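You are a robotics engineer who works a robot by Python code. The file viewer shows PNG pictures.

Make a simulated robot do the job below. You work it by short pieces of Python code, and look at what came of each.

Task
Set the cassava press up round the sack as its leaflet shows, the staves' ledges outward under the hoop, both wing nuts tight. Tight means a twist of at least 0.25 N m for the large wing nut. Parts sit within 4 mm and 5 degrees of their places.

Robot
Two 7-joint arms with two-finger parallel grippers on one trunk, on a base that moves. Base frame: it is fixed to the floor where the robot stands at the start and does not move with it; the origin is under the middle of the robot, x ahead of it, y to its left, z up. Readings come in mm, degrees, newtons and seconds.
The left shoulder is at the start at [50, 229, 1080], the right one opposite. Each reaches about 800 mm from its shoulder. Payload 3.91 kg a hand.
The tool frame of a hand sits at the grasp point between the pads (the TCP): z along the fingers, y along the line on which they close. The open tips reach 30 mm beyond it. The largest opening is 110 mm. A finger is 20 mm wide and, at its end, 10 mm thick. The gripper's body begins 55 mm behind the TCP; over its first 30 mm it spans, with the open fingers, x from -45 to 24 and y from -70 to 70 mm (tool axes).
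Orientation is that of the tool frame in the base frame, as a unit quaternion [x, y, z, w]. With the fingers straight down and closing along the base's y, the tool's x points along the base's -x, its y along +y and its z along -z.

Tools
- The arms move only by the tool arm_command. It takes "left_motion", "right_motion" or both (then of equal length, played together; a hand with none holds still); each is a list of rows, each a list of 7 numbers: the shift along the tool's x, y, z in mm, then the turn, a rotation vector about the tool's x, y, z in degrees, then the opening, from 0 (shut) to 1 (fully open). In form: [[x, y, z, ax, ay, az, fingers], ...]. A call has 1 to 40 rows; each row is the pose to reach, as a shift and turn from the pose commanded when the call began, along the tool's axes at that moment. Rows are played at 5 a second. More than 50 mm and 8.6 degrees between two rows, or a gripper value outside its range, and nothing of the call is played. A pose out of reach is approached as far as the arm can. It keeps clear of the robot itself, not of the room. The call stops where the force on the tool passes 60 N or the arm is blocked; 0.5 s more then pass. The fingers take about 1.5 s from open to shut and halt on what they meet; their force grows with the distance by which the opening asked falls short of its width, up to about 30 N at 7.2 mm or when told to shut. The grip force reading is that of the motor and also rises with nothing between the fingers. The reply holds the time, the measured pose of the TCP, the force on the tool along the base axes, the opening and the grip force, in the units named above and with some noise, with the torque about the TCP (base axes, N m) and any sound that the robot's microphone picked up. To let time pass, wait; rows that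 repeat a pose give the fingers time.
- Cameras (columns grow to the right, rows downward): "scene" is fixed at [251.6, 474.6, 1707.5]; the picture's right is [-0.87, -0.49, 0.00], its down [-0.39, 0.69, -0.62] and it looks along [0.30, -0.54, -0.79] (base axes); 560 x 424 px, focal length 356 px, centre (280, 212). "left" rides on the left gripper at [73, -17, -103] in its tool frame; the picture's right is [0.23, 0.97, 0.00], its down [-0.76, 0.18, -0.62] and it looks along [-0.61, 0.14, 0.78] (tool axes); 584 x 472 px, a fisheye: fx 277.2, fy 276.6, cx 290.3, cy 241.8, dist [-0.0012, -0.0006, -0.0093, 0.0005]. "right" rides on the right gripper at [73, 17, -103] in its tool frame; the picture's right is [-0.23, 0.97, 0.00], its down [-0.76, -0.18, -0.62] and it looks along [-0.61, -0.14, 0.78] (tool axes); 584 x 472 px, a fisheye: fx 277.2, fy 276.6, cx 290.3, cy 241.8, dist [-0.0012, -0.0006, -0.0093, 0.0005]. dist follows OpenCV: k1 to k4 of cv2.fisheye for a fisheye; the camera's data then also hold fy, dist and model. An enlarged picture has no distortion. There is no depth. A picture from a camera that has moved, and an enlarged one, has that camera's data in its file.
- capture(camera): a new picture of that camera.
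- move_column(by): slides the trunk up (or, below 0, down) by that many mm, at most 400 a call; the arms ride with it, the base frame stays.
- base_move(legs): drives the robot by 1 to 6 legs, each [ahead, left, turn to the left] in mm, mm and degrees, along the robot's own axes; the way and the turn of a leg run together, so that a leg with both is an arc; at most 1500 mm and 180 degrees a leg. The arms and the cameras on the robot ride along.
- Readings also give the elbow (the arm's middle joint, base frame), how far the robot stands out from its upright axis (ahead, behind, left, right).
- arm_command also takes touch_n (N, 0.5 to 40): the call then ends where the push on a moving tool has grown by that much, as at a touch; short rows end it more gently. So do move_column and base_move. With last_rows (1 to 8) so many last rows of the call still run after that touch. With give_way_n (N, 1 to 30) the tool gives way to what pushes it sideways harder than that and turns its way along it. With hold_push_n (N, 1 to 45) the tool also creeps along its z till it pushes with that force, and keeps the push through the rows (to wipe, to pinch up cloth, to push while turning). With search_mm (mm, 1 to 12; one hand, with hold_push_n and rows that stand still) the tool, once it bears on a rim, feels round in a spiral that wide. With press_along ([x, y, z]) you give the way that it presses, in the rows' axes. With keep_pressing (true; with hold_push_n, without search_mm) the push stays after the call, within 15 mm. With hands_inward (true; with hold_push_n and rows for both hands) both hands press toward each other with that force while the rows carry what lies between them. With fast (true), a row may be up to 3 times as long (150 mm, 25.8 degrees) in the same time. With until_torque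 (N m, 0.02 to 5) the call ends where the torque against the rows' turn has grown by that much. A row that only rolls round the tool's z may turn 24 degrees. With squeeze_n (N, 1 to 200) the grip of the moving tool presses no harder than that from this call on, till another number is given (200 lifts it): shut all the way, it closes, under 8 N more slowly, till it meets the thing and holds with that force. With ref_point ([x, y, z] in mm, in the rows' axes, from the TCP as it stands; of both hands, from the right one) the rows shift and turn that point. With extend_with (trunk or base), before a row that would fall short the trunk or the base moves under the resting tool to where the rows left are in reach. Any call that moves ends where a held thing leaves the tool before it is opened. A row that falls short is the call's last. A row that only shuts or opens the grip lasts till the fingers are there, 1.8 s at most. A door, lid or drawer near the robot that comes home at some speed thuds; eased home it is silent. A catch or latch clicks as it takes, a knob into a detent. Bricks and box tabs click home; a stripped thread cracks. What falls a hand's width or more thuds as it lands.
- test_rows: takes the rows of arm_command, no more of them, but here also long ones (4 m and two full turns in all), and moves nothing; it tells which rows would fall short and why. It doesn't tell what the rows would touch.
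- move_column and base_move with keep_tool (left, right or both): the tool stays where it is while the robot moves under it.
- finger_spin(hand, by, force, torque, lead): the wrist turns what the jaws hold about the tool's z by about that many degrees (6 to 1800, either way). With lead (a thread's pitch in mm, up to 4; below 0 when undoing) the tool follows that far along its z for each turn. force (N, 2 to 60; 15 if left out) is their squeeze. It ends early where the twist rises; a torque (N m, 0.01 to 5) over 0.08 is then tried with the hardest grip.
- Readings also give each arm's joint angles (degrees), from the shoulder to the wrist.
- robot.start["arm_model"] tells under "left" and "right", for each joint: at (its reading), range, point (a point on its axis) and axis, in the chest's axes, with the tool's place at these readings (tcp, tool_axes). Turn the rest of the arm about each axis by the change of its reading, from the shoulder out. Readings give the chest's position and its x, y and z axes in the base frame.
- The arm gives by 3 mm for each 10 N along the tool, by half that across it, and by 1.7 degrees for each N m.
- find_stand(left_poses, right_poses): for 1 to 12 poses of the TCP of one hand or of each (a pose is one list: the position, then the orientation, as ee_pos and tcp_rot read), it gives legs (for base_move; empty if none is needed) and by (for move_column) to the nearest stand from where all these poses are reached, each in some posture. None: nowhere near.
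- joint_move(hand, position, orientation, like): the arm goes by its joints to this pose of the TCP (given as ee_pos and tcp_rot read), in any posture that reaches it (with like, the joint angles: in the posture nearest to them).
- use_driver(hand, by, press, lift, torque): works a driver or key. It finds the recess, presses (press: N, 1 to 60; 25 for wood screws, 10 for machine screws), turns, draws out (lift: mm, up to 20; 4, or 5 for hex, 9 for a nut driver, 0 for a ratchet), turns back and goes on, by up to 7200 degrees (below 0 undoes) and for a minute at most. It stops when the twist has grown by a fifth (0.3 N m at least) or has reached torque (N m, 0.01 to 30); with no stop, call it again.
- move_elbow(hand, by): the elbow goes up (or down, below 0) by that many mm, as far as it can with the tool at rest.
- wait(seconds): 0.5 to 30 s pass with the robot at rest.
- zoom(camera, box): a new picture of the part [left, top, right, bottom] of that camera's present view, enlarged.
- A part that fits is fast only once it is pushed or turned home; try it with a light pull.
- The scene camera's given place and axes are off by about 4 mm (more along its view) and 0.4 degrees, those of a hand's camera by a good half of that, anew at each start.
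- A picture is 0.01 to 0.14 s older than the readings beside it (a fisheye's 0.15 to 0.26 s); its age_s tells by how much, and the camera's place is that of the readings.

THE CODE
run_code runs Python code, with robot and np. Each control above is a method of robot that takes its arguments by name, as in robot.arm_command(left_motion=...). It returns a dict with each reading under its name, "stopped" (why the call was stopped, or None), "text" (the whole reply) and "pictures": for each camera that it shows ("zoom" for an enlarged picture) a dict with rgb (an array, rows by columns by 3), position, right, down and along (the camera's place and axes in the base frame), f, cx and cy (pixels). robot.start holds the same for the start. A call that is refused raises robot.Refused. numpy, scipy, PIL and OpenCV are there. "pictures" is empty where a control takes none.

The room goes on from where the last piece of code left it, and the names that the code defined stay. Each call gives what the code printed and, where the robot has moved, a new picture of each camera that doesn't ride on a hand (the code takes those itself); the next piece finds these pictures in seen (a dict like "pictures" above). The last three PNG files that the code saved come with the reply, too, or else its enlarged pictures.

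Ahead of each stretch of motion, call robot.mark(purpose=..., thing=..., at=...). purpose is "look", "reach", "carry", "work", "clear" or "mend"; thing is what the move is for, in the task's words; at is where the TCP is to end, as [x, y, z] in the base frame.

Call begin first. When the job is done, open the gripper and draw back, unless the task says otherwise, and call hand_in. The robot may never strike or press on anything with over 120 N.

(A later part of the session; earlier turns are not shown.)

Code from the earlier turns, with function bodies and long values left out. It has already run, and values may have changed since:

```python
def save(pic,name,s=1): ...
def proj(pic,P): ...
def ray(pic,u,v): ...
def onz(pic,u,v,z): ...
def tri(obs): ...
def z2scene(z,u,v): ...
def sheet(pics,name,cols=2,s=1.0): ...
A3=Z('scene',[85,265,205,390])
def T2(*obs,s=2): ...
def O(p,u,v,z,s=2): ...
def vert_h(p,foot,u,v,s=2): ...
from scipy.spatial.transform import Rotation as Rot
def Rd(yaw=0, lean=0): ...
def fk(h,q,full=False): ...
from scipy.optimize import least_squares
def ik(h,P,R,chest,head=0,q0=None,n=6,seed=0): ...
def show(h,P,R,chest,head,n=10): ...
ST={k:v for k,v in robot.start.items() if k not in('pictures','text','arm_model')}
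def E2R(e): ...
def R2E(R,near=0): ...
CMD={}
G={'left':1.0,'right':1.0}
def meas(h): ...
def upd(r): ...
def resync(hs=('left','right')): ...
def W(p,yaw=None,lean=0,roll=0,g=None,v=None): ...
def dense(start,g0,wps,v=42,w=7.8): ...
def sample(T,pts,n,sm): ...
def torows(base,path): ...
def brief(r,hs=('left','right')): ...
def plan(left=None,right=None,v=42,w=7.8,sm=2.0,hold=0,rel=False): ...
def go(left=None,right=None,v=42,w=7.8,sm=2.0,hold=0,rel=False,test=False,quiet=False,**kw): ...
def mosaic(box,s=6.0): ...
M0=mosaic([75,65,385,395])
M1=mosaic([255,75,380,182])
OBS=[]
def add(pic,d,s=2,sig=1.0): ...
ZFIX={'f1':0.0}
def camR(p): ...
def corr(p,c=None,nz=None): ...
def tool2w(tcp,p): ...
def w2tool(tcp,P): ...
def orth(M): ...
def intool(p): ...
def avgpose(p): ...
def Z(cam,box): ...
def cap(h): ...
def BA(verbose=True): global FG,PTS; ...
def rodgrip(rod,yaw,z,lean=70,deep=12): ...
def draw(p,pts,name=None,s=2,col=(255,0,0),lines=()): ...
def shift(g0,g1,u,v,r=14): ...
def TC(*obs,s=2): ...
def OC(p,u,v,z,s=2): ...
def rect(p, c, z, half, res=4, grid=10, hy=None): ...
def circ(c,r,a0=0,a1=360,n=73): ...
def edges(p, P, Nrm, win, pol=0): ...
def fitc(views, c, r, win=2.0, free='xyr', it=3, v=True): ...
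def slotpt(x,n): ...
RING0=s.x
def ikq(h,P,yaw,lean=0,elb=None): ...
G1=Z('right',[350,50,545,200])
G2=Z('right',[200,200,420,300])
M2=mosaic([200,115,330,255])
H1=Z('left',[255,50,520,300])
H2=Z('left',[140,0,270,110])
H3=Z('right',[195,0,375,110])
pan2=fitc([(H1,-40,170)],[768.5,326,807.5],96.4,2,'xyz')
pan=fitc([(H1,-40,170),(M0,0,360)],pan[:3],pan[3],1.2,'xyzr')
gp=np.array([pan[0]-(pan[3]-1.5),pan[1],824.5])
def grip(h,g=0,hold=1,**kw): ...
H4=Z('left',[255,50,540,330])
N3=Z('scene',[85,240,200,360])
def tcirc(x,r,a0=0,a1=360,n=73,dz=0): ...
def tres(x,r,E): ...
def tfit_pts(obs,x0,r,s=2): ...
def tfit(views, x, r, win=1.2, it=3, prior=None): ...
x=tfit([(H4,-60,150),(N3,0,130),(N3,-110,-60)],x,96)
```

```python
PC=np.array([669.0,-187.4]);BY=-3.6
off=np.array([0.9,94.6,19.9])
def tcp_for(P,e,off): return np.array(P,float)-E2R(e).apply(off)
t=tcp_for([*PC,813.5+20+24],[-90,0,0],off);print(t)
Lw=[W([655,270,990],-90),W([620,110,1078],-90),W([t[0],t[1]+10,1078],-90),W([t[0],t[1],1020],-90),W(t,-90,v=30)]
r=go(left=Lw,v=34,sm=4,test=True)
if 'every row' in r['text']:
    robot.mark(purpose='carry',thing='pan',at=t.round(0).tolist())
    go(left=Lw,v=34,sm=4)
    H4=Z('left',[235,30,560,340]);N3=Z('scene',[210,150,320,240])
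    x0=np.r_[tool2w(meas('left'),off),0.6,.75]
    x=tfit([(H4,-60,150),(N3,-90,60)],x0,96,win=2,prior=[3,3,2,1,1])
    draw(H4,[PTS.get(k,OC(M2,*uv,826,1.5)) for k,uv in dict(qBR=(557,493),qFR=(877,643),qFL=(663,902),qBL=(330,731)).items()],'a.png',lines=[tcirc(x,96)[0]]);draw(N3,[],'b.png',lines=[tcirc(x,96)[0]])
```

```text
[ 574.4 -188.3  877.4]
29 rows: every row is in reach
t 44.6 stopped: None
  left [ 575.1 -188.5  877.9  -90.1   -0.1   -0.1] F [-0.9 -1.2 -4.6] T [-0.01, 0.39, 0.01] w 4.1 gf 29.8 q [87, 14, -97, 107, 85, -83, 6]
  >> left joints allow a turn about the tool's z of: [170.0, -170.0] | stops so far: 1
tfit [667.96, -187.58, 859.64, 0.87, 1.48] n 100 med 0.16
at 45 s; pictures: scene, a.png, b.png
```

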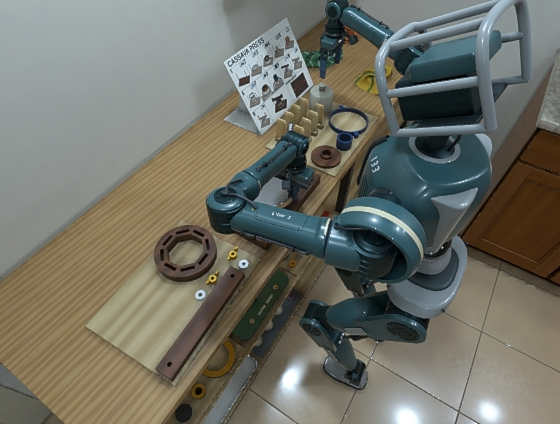

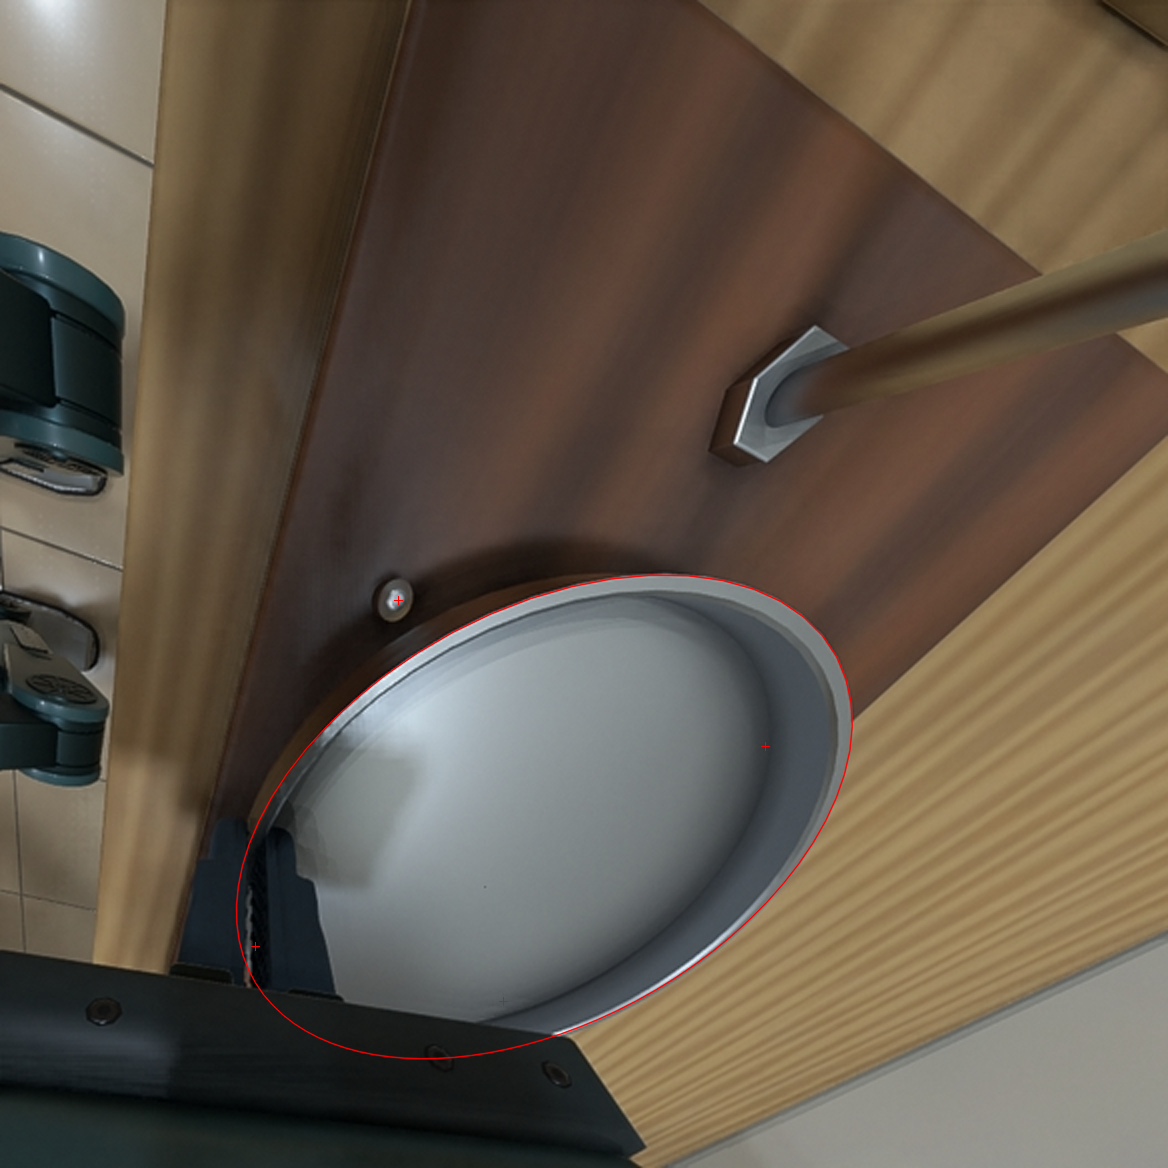

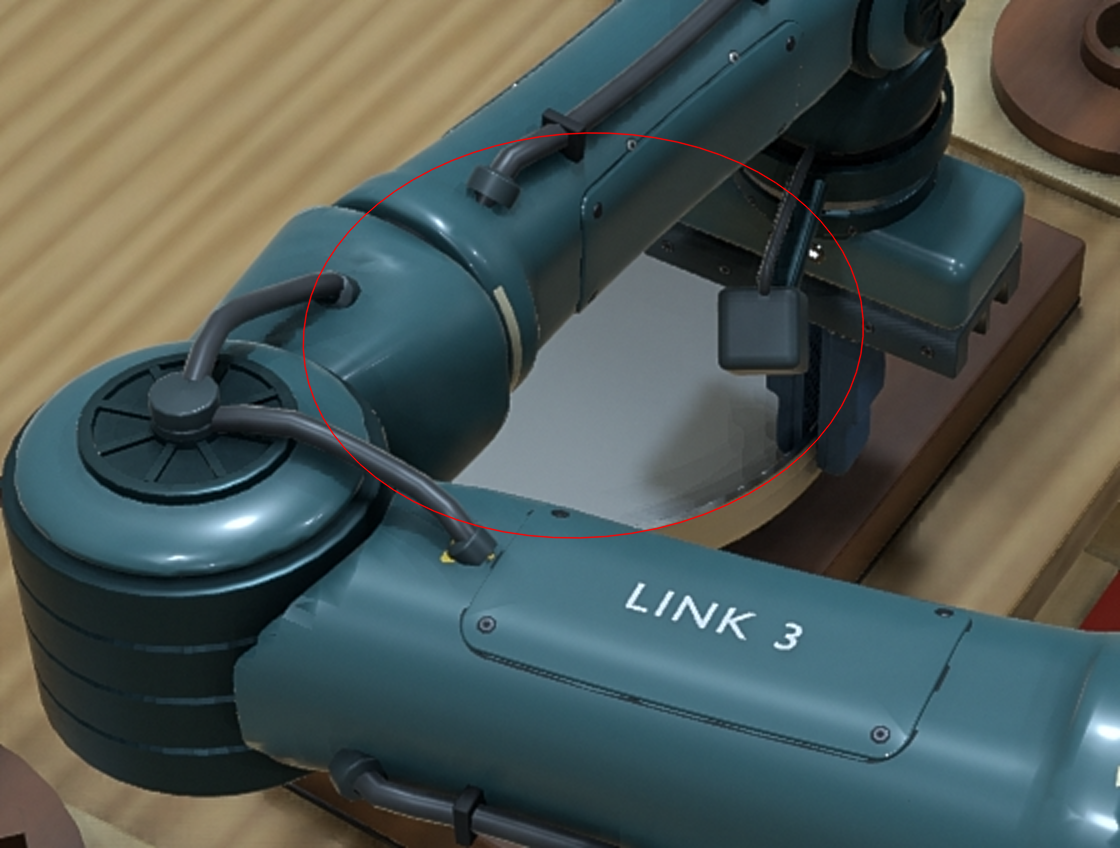

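```python
m=meas('left')
t=np.array([574.6,-188.4,850.0])
robot.mark(purpose='carry',thing='pan',at=t.round(0).tolist())
go(left=[W([t[0],t[1],868],-90),W(t,-90)],v=5,sm=1,rel=True,touch_n=7,hold=2)
H4=Z('left',[235,30,560,340]);draw(H4,[],'a.png',lines=[circ([*PC,833.5],96)])
```

```text
t 46.9 stopped: stopped in row 9 (left hand): the force on the tool changed by as much as was asked; the commanded pose now lies on the row's line, as far along as the tool got
  left [ 575.3 -187.2  852.4  -90.    -0.1    0.6] F [ 1.6  0.7 -2.3] T [0.13, 0.25, -0.04] w 3.9 gf 30.1 q [84, 14, -99, 107, 81, -81, 6]
  >> left joints allow a turn about the tool's z of: [170.0, -180.0] | stops so far: 1 | stopped in row 9 (left hand): the force on the tool changed by as much as was asked; the commanded pose now lies on the row's line, as far along as the tool got
at 47 s; pictures: scene, a.png
```

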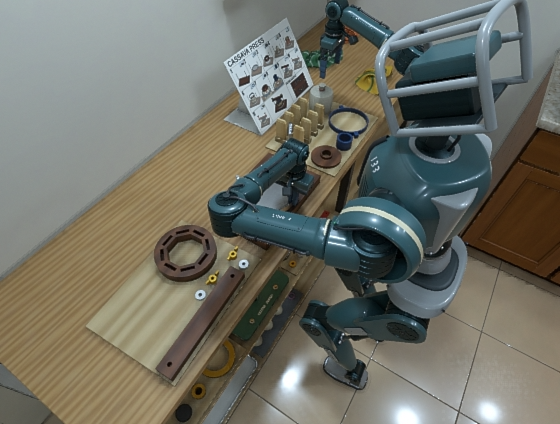

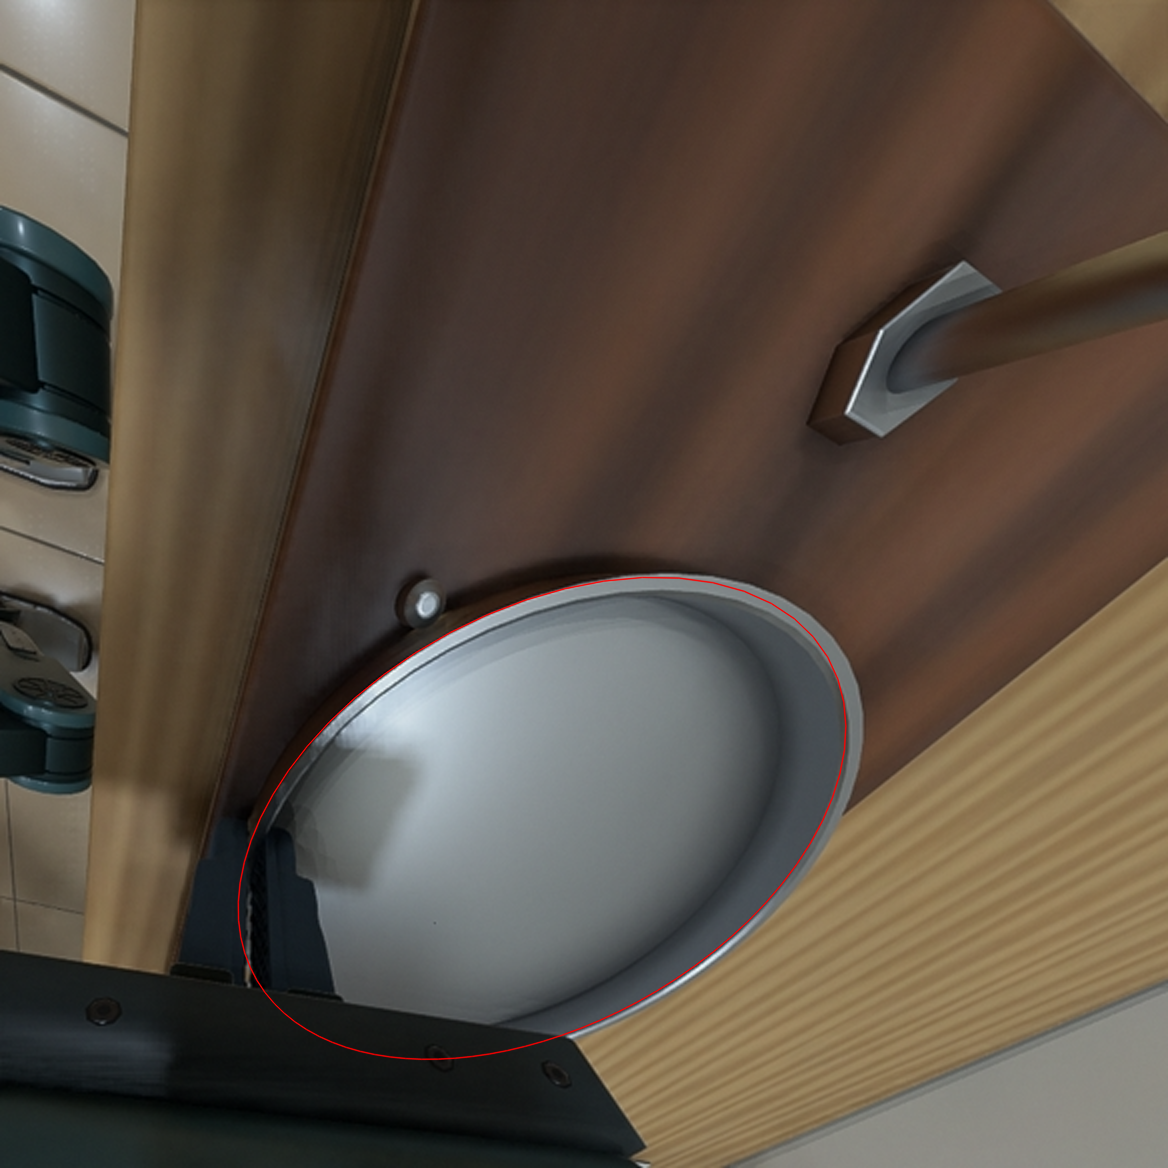

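```python
m=meas('left')
robot.mark(purpose='clear',thing='pan',at=[575,-187,900])
go(left=[W(m[:3]+[0,0,-.5],-90,g=.16)],sm=1,rel=True,quiet=True)
def ringtcp(c,yaw,z): return np.array([c[0]-71*np.cos(np.radians(yaw)),c[1]-71*np.sin(np.radians(yaw)),z])
t=ringtcp(RING0,RING0[2],838)
robot.mark(purpose='reach',thing='slotted ring',at=t.round(0).tolist())
go(left=[W([573,-187,895],-90),W([565,-100,925],-90,g=.3),W([572,35,925],-90,g=.5),W([690,120,910],-89.5),W(t+[0,0,35],-89.5)],sm=3)
H5=Z('left',[200,30,520,330]);M3=mosaic([215,140,320,240])
def ringlines(c,yaw,z,ro=71.2,ri=61.1,hw=20.35):
    out=[]
    for k in range(8):
        a=np.radians(yaw+45*k);u=np.array([np.cos(a),np.sin(a),0]);v=np.array([-u[1],u[0],0]);c3=np.array([c[0],c[1],z])
        out.append([c3+r*u+t*v for r,t in((ro,hw),(ro,-hw),(ri,-hw),(ri,hw),(ro,hw))])
    return out
draw(H5,[],'a.png',lines=ringlines(RING0,RING0[2],820))
draw(M3,[],'b.png',lines=[circ([*PC,833.5],96)])
```

```text
t 51.4 stopped: None
  left [697.8 121.1 872.4 -89.7  -0.   -0.2] F [ 0.7 -0.6 -0.1] T [0.06, -0.01, 0.02] w 54.4 gf 0.0 q [87, 58, -97, 98, 87, -81, -46]
  >> left joints allow a turn about the tool's z of: [120.0, -220.0] | stops so far: 1
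at 51 s; pictures: scene, a.png, b.png
```

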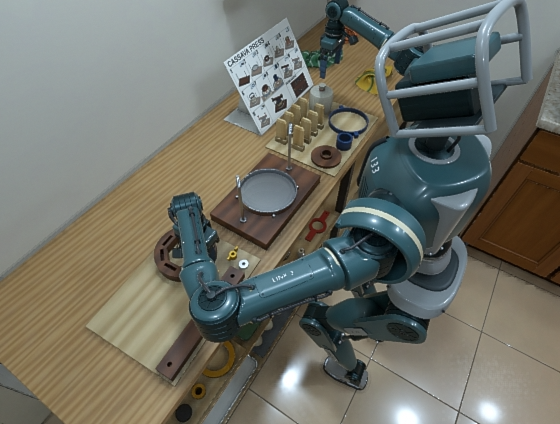

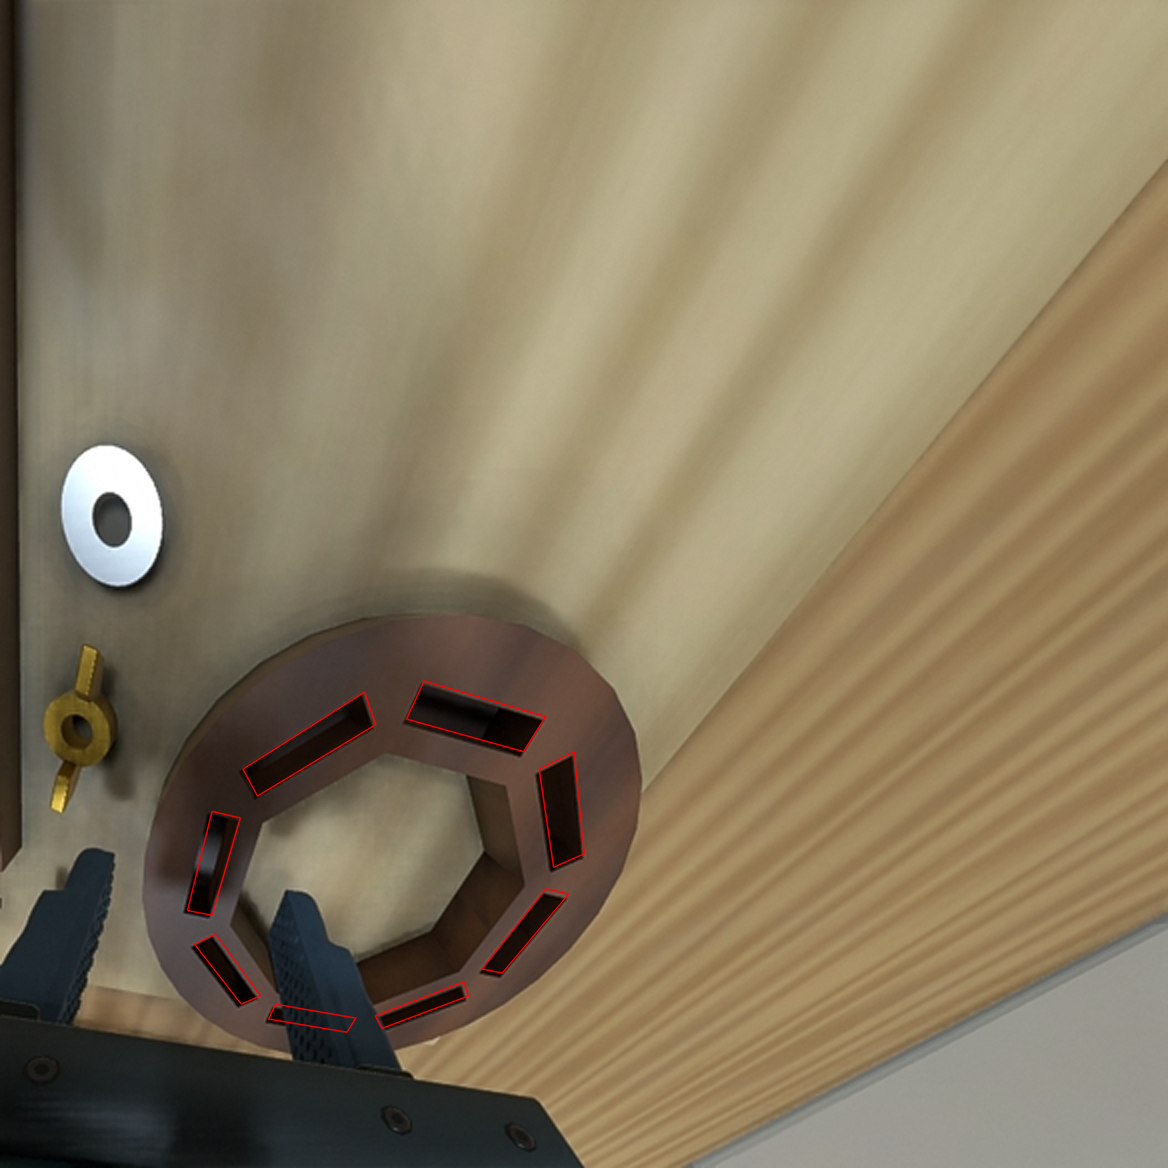

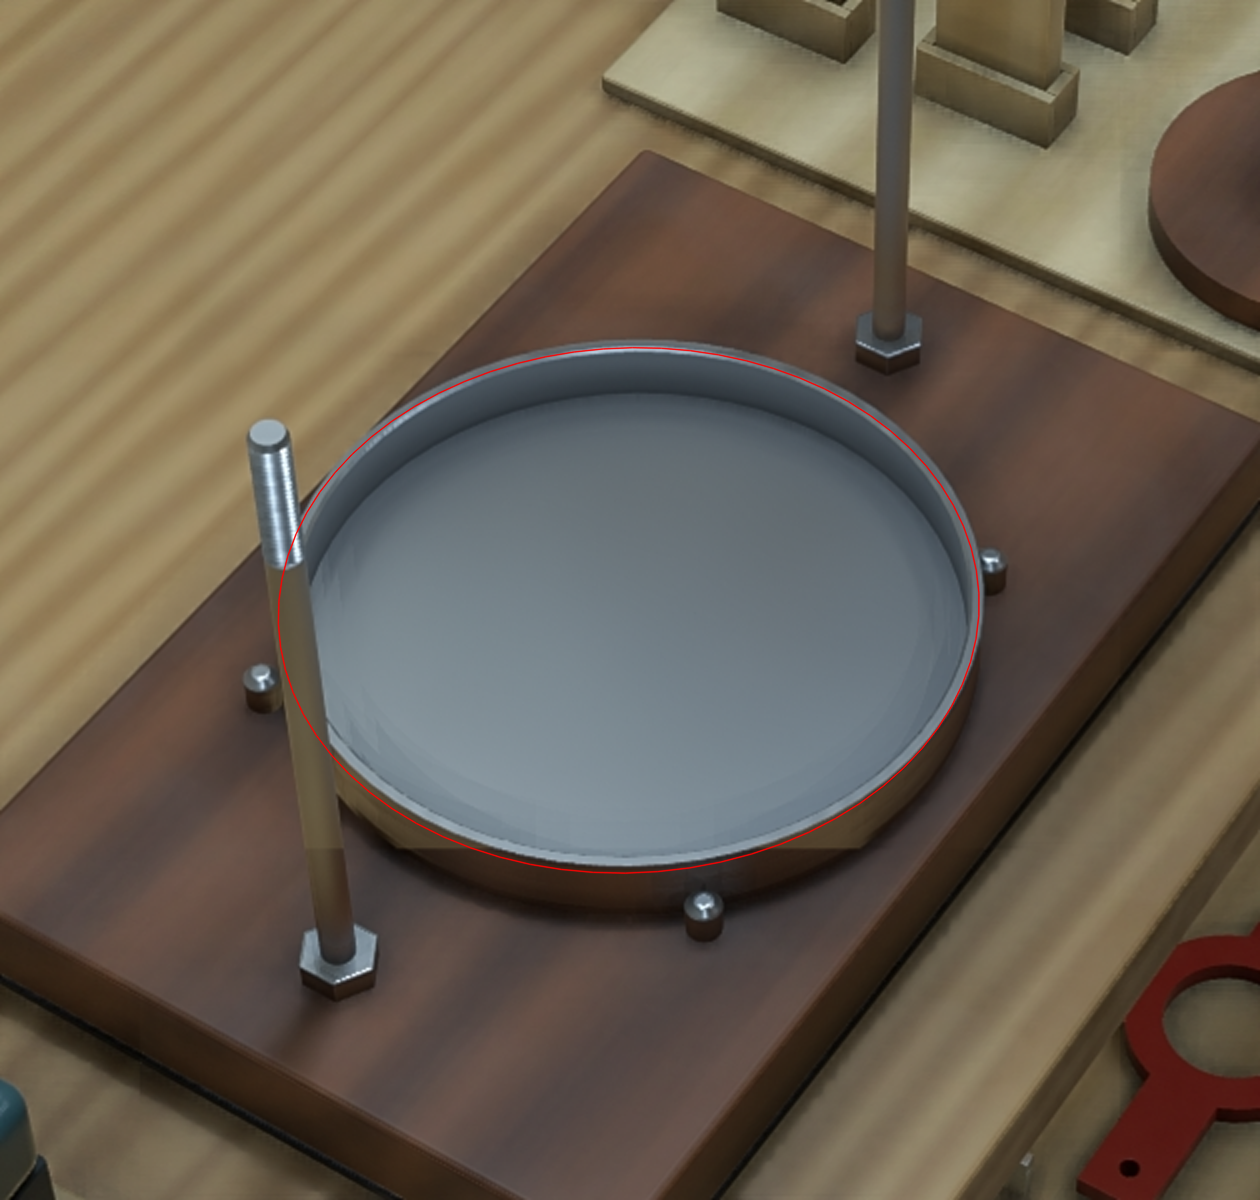

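```python
x=tfit([(M3,-180,40),(M3,85,180)],[*PC,836.5,0,0],96,win=1.5,prior=[1,1,3,3,3])
print('bottom');fitc([(M3,100,190)],[*PC,813.5],96,1.5,'z')
print('floor');fitc([(M3,-120,-10)],[*PC,817],93,2,'z')
print('orig rim');fitc([(M0,0,360)],[766.5,326,810.5],96,1.2,'xyr')
def fitlines(pics,model,x0,win=1.2,it=3,prior=None,v=True,step=4,trim=1.5):
    # model(x)-> list of segments (A,B); edges sampled along each; solves x
    x=np.array(x0,float)
    for k in range(it):
        E=[];segs=model(x)
        for p in pics:
            p,sel=p if isinstance(p,tuple) else (p,None)
            q=corr(p);o=np.array(q['position'])
            for j,(A,B) in enumerate(segs):
                if sel is not None and not sel(j): continue
                L=np.linalg.norm(B-A);d=(B-A)/L;ts=np.linspace(trim,L-trim,max(2,int(L/step)));P=A+ts[:,None]*d
                Nn=np.cross(d,P-o);Nn/=np.linalg.norm(Nn,axis=1)[:,None]
                uv,ok,_=edges(p,P,Nn,win if k<it-1 else win*.7)
                for w_,Pk in zip(uv[ok],P[ok]): E.append((j,o,ray(q,*w_),np.linalg.norm(Pk-o)))
        J=np.array([e[0] for e in E]);Oo=np.array([e[1] for e in E]);Dd=np.array([e[2] for e in E]);Ls=np.array([e[3] for e in E])
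        def f(y):
            S=np.array(model(y));n=np.cross(S[J,0]-Oo,S[J,1]-Oo);n/=np.linalg.norm(n,axis=1)[:,None]
            r=(n*Dd).sum(1)*Ls
            return r if prior is None else np.r_[r,(y-x0)/np.array(prior)*.3]
        s=least_squares(f,x,loss='cauchy',f_scale=.2);x=s.x
    if v: print('fit',x.round(2).tolist(),'n',len(J),'med',np.median(np.abs(s.fun[:len(J)])).round(2))
    return x
def ringmodel(x):
    out=[]
    for L in ringlines(x[:2],x[3],x[2]):
        out+=[(L[i],L[i+1]) for i in range(4)]
    if len(x)>4:
        R=Rot.from_rotvec(np.radians([x[4],x[5],0]));c=np.array(x[:3]);out=[(c+R.apply(a-c),c+R.apply(b-c)) for a,b in out]
    return out
xr=fitlines([(H5,lambda j:j//4!=6)],ringmodel,[*RING0[:2],820,RING0[2]])
xs=fitlines([M0],ringmodel,[*RING0[:2],820,RING0[2]],prior=[5,5,.05,5])
```

```text
tfit [667.72, -187.16, 837.62, 0.06, -0.2] n 105 med 0.04
bottom
circle [669.0, -187.4, 811.41, 96.0] n 6 med 0.15
floor
circle [669.0, -187.4, 817.78, 93.0] n 27 med 0.24
orig rim
circle [767.5, 326.69, 810.5, 96.26] n 90 med 0.08
fit [767.82, 121.79, 821.8, 0.17] n 165 med 0.18
fit [769.3, 123.15, 820.0, 0.45] n 192 med 0.18
at 51 s; pictures: none, as the robot has not moved
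```

```python
t=ringtcp([768.3,122.2],0.3,838.6)
robot.mark(purpose='reach',thing='slotted ring',at=t.round(0).tolist())
go(left=[W(t,-89.7,g=.44)],v=12,rel=True)
grip('left',0)
RG=meas('left')
robot.mark(purpose='carry',thing='slotted ring',at=(t+[0,0,45]).round(0).tolist())
go(left=[W(CMD['left'][:3]+[0,0,45],*CMD['left'][3:])],v=14,sm=3,hold=1)
H5=Z('left',[200,60,540,340])
d=meas('left')[:3]-RG[:3]
xr=fitlines([(H5,lambda j:j//4 not in(4,5,6))],ringmodel,[768.3+d[0],122.2+d[1],821+d[2],.3,0,.5],win=2,it=4)
draw(H5,[],'a.png',lines=[list(s) for s in ringmodel(xr)])
print(w2tool(meas('left'),xr[:3]))
```

```text
t 52.6 stopped: None
  left [697.  122.6 837.7 -89.7  -0.   -0.2] F [0.2 0.2 0.3] T [0.0, 0.0, -0.01] w 49.2 gf 0.0 q [84, 57, -98, 97, 85, -77, -47]
  >> left joints allow a turn about the tool's z of: [120.0, -220.0] | stops so far: 1
t 53.6 stopped: None
  left [696.8 122.6 837.7 -89.7  -0.   -0.2] F [ 0.7 -0.2 -0.1] T [0.01, -0.04, -0.09] w 37.8 gf 30.1 q [84, 57, -98, 97, 85, -77, -47]
  >> left joints allow a turn about the tool's z of: [120.0, -220.0] | stops so far: 1
t 55.6 stopped: None
  left [698.7 121.6 882.8 -89.7   0.2  -0.2] F [-0.2  0.6 -2.5] T [0.0, 0.21, 0.01] w 37.8 gf 30.1 q [87, 58, -95, 99, 88, -83, -47]
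  >> left joints allow a turn about the tool's z of: [120.0, -210.0] | stops so far: 1
fit [768.72, 122.44, 866.11, 0.22, -0.14, -0.07] n 118 med 0.1
[ 0.5 70.1 16.5]
at 56 s; pictures: scene, a.png
```

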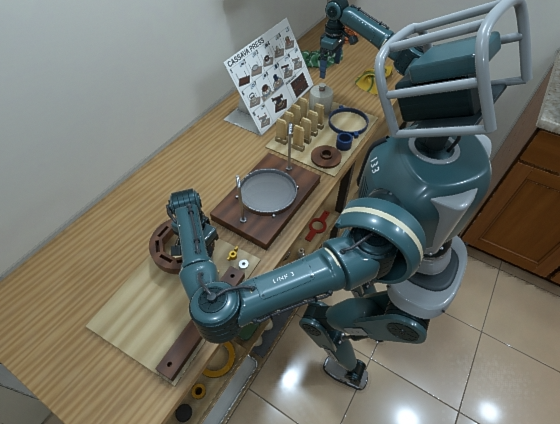

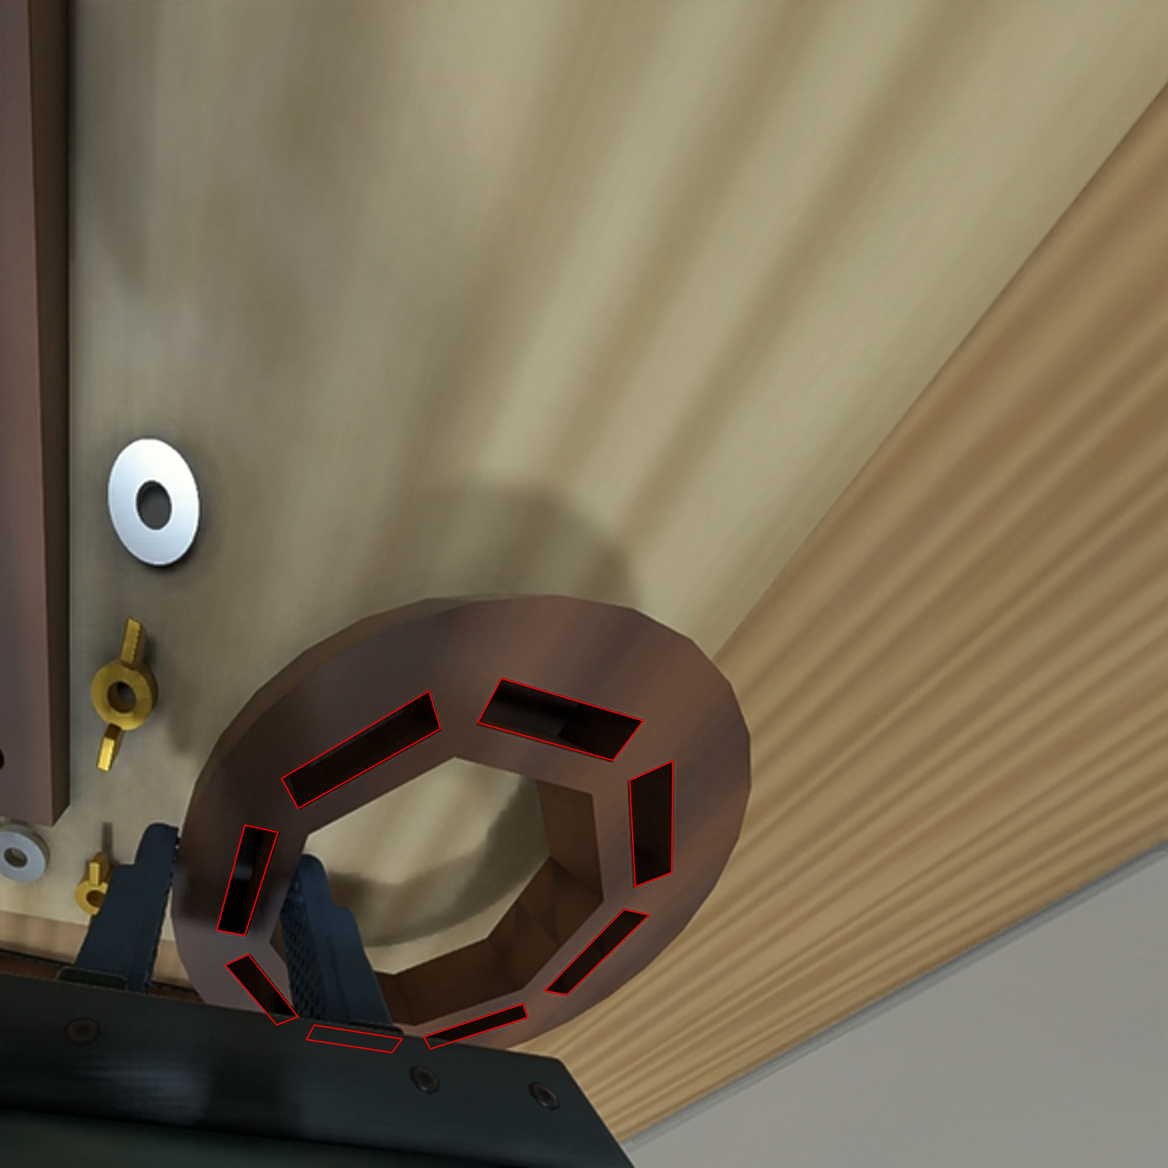

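```python
pins={n:OC(M2,*uv,825.8,1.5) for n,uv in dict(BR=(557,493),FR=(877,643),FL=(663,902),BL=(330,731)).items()}
PC=np.mean(list(pins.values()),0)[:2];print(PC)
off=np.array([0.5,70.8,16.5])
t=tcp_for([*PC,848.5+28],[-93.5,0,0],off);print(t)
Lw=[W([680,115,1040],-90),W([650,60,1086],-91),W([t[0],t[1]+10,1086],-93.5),W([t[0],t[1],1020],-93.5),W(t,-93.5,v=30)]
r=go(left=Lw,v=36,sm=4,test=True)
if 'every row' in r['text']:
    robot.mark(purpose='carry',thing='slotted ring',at=t.round(0).tolist())
    go(left=Lw,v=36,sm=4)
    H5=Z('left',[200,20,540,340])
    xr=fitlines([(H5,lambda j:j//4 not in(4,5,6))],ringmodel,[*tool2w(meas('left'),off),-3.6,0,0],win=2,it=4)
    print(w2tool(meas('left'),xr[:3]))
    draw(H5,[pins['FL'],[678,-53,821.7]],'a.png',lines=[list(s) for s in ringmodel(xr)]+[circ([*PC,837.3],96,40,200)])
    print(ST['left_elbow'])
```

```text
[ 669.2 -187.3]
[ 598.5 -183.5  893. ]
24 rows: every row is in reach
t 60.8 stopped: None
  left [ 598.7 -185.8  891.7  -93.2    0.2   -0.2] F [ 0.4 -0.1 -3.4] T [0.0, 0.23, -0.02] w 37.8 gf 29.0 q [93, 15, -100, 104, 90, -80, -2]
  >> left joints allow a turn about the tool's z of: [170.0, -170.0] | stops so far: 1
fit [668.9, -189.41, 873.57, -3.34, -0.28, -0.01] n 118 med 0.11
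[ 0.3 70.4 17.8]
[584.7, 109.1, 1134.7]
at 61 s; pictures: scene, a.png
```

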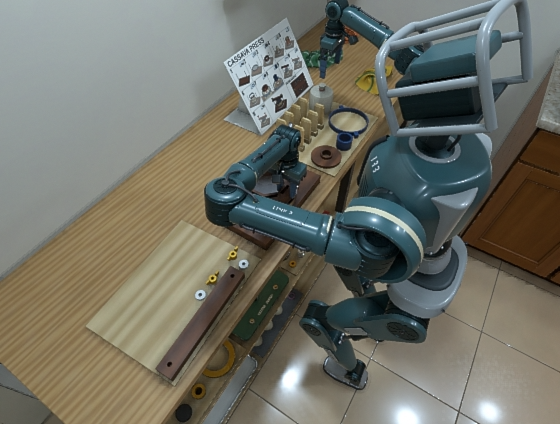

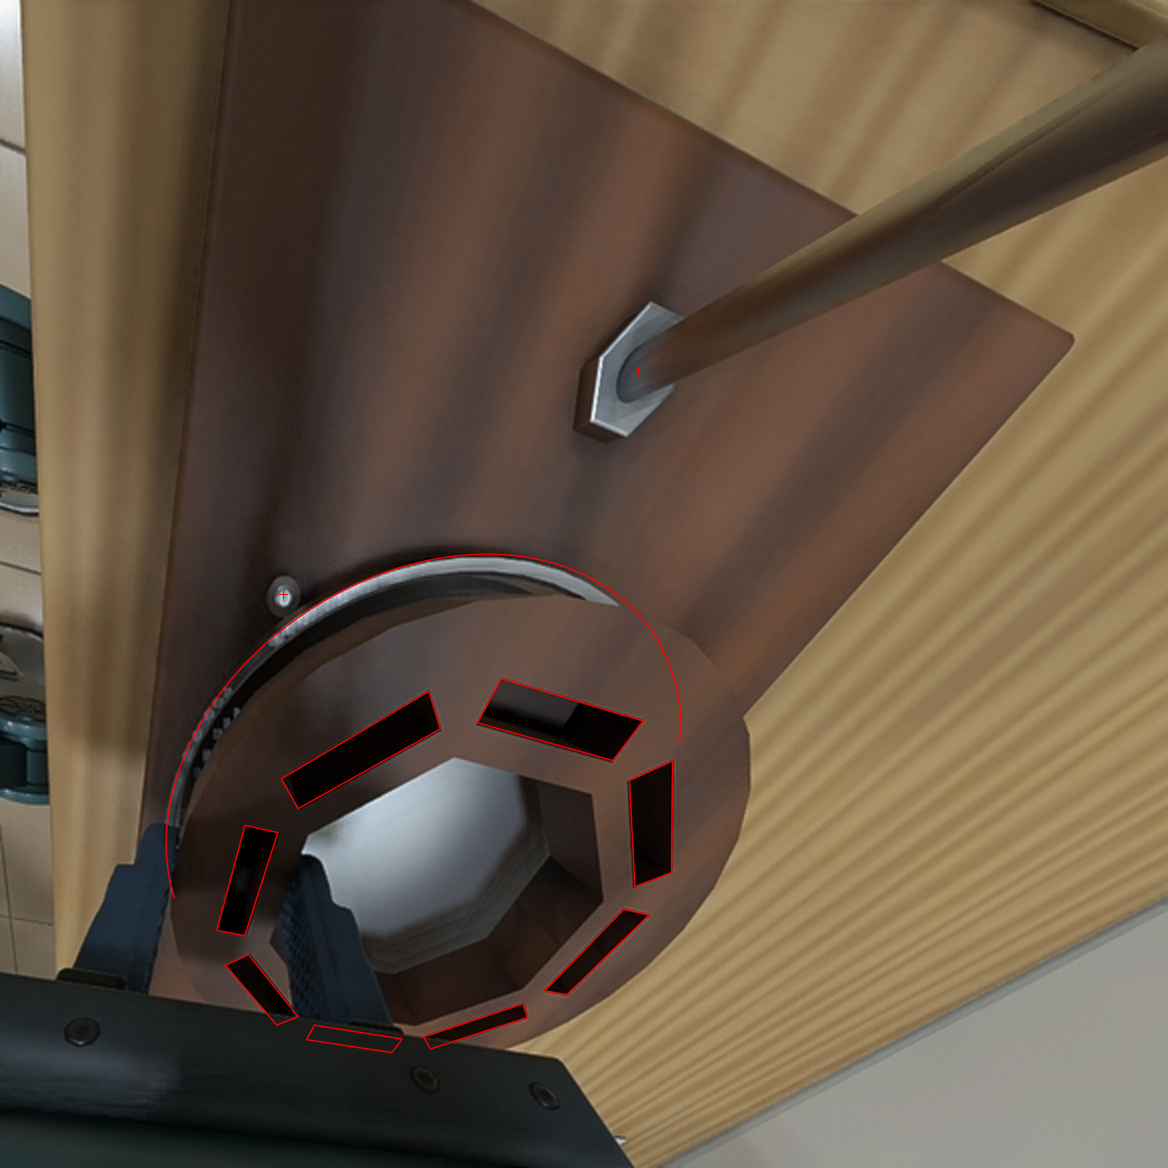

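```python
m=meas('left')
t=m[:3]+[0.3,1.7,-27.5]
robot.mark(purpose='carry',thing='slotted ring',at=t.round(0).tolist())
go(left=[W([t[0],t[1],884],m[3]-.25,m[4],m[5]),W(t,m[3]-.25,m[4],m[5])],v=4.5,sm=1,rel=True,touch_n=4,hold=2)
H5=Z('left',[200,20,540,340])
xr=fitlines([(H5,lambda j:j//4 not in(4,5,6))],ringmodel,[*tool2w(meas('left'),off),-3.6,0,0],win=2,it=4)
draw(H5,[pins['FL'],[678,-53,821.7]],'a.png',lines=[list(s) for s in ringmodel(xr)]+[circ([*PC,837.3],96,40,200)])
```

```text
t 63.1 stopped: stopped in row 9 (left hand): the force on the tool changed by as much as was asked; the commanded pose now lies on the row's line, as far along as the tool got
  left [ 598.  -182.7  869.   -93.6   -0.1   -0.1] F [ 0.3  0.6 -3. ] T [-0.01, 0.21, 0.02] w 37.8 gf 30.2 q [90, 15, -102, 103, 88, -78, -2]
  >> left joints allow a turn about the tool's z of: [170.0, -170.0] | stops so far: 1 | stopped in row 9 (left hand): the force on the tool changed by as much as was asked; the commanded pose now lies on the row's line, as far along as the tool got
fit [668.11, -186.78, 850.84, -3.86, -0.05, 0.06] n 120 med 0.11
at 63 s; pictures: scene, a.png
```

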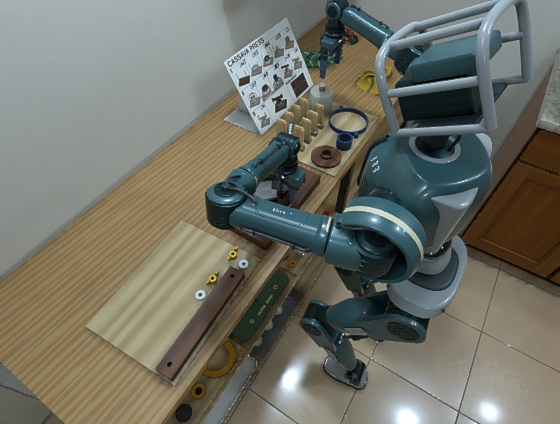

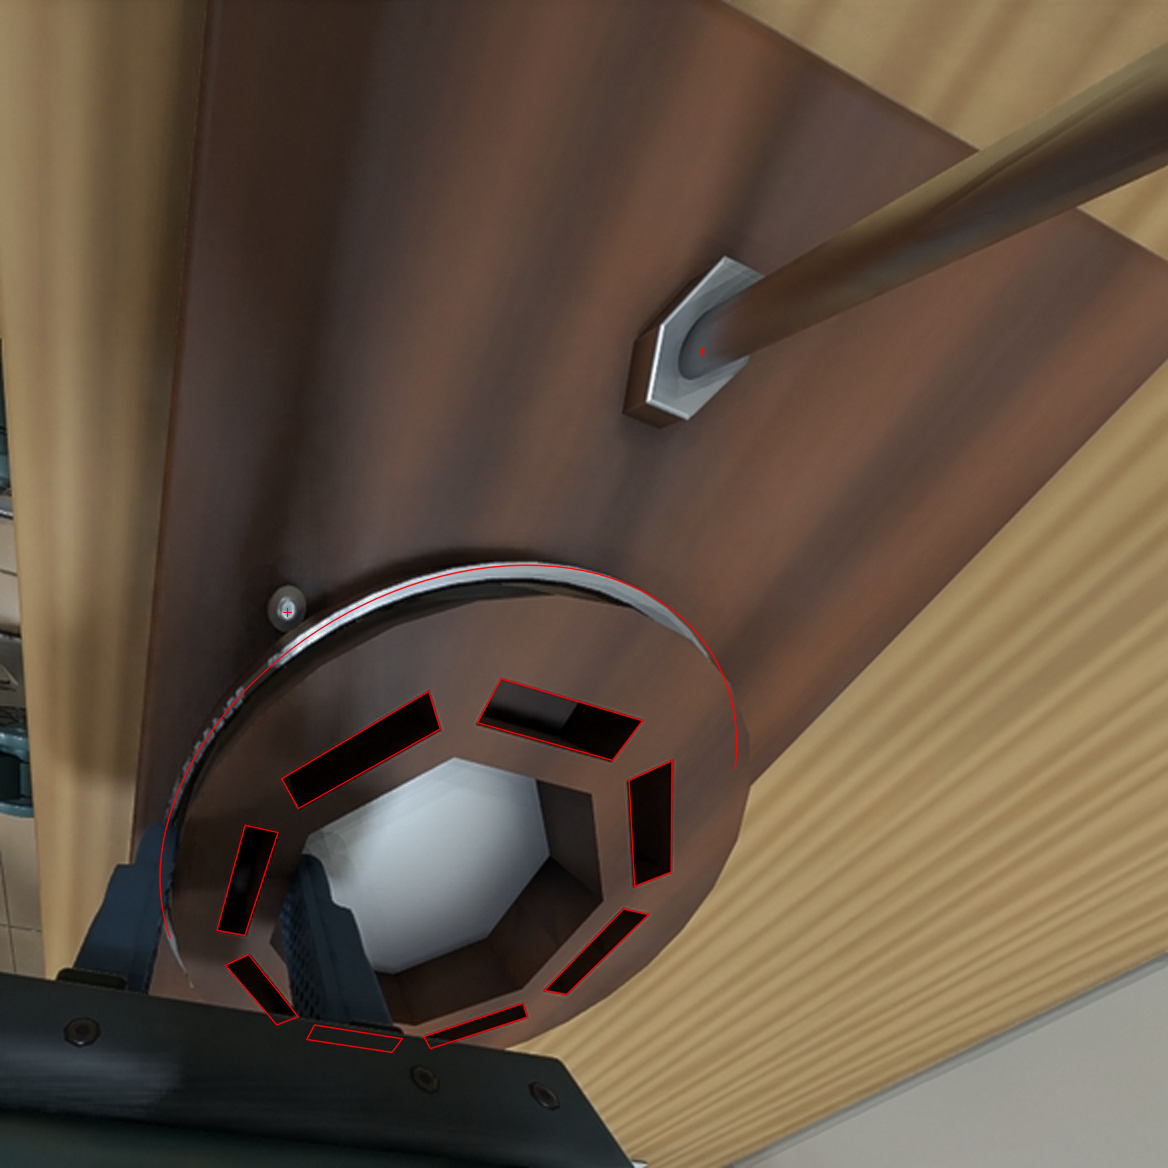

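```python
m=meas('left')
robot.mark(purpose='clear',thing='slotted ring',at=[601,258,900])
go(left=[W(m[:3],*m[3:],g=.45)],sm=1,rel=True,quiet=True,hold=1)
G3=Z('right',[215,90,350,225])
go(left=[W([594,-183,915],-93.5),W([565,-100,935],-92),W([568,40,935],-90,g=.6),W([601,258,900],-89.5,g=.65)],sm=3)
M4=mosaic([215,140,320,240])
xs=fitlines([M4],ringmodel,[*PC,849,-3.6],prior=[5,5,.05,5],win=2,it=4)
draw(M4,[],'a.png',lines=[list(s) for s in ringmodel(xs)])
save(G3,'b.png',2);N5=Z('scene',[295,75,350,125]);save(N5,'c.png',2)
```

```text
t 68.6 stopped: None
  left [600.9 256.7 901.2 -89.6   0.1   0.1] F [ 0.5  0.4 -0.5] T [-0.02, 0.01, 0.02] w 71.9 gf 0.0 q [93, 88, -100, 111, 88, -84, -64]
  >> left joints allow a turn about the tool's z of: [100.0, -230.0] | stops so far: 1
fit [668.95, -188.24, 850.12, -3.84] n 192 med 0.15
at 69 s; pictures: scene, a.png, b.png, c.png
```

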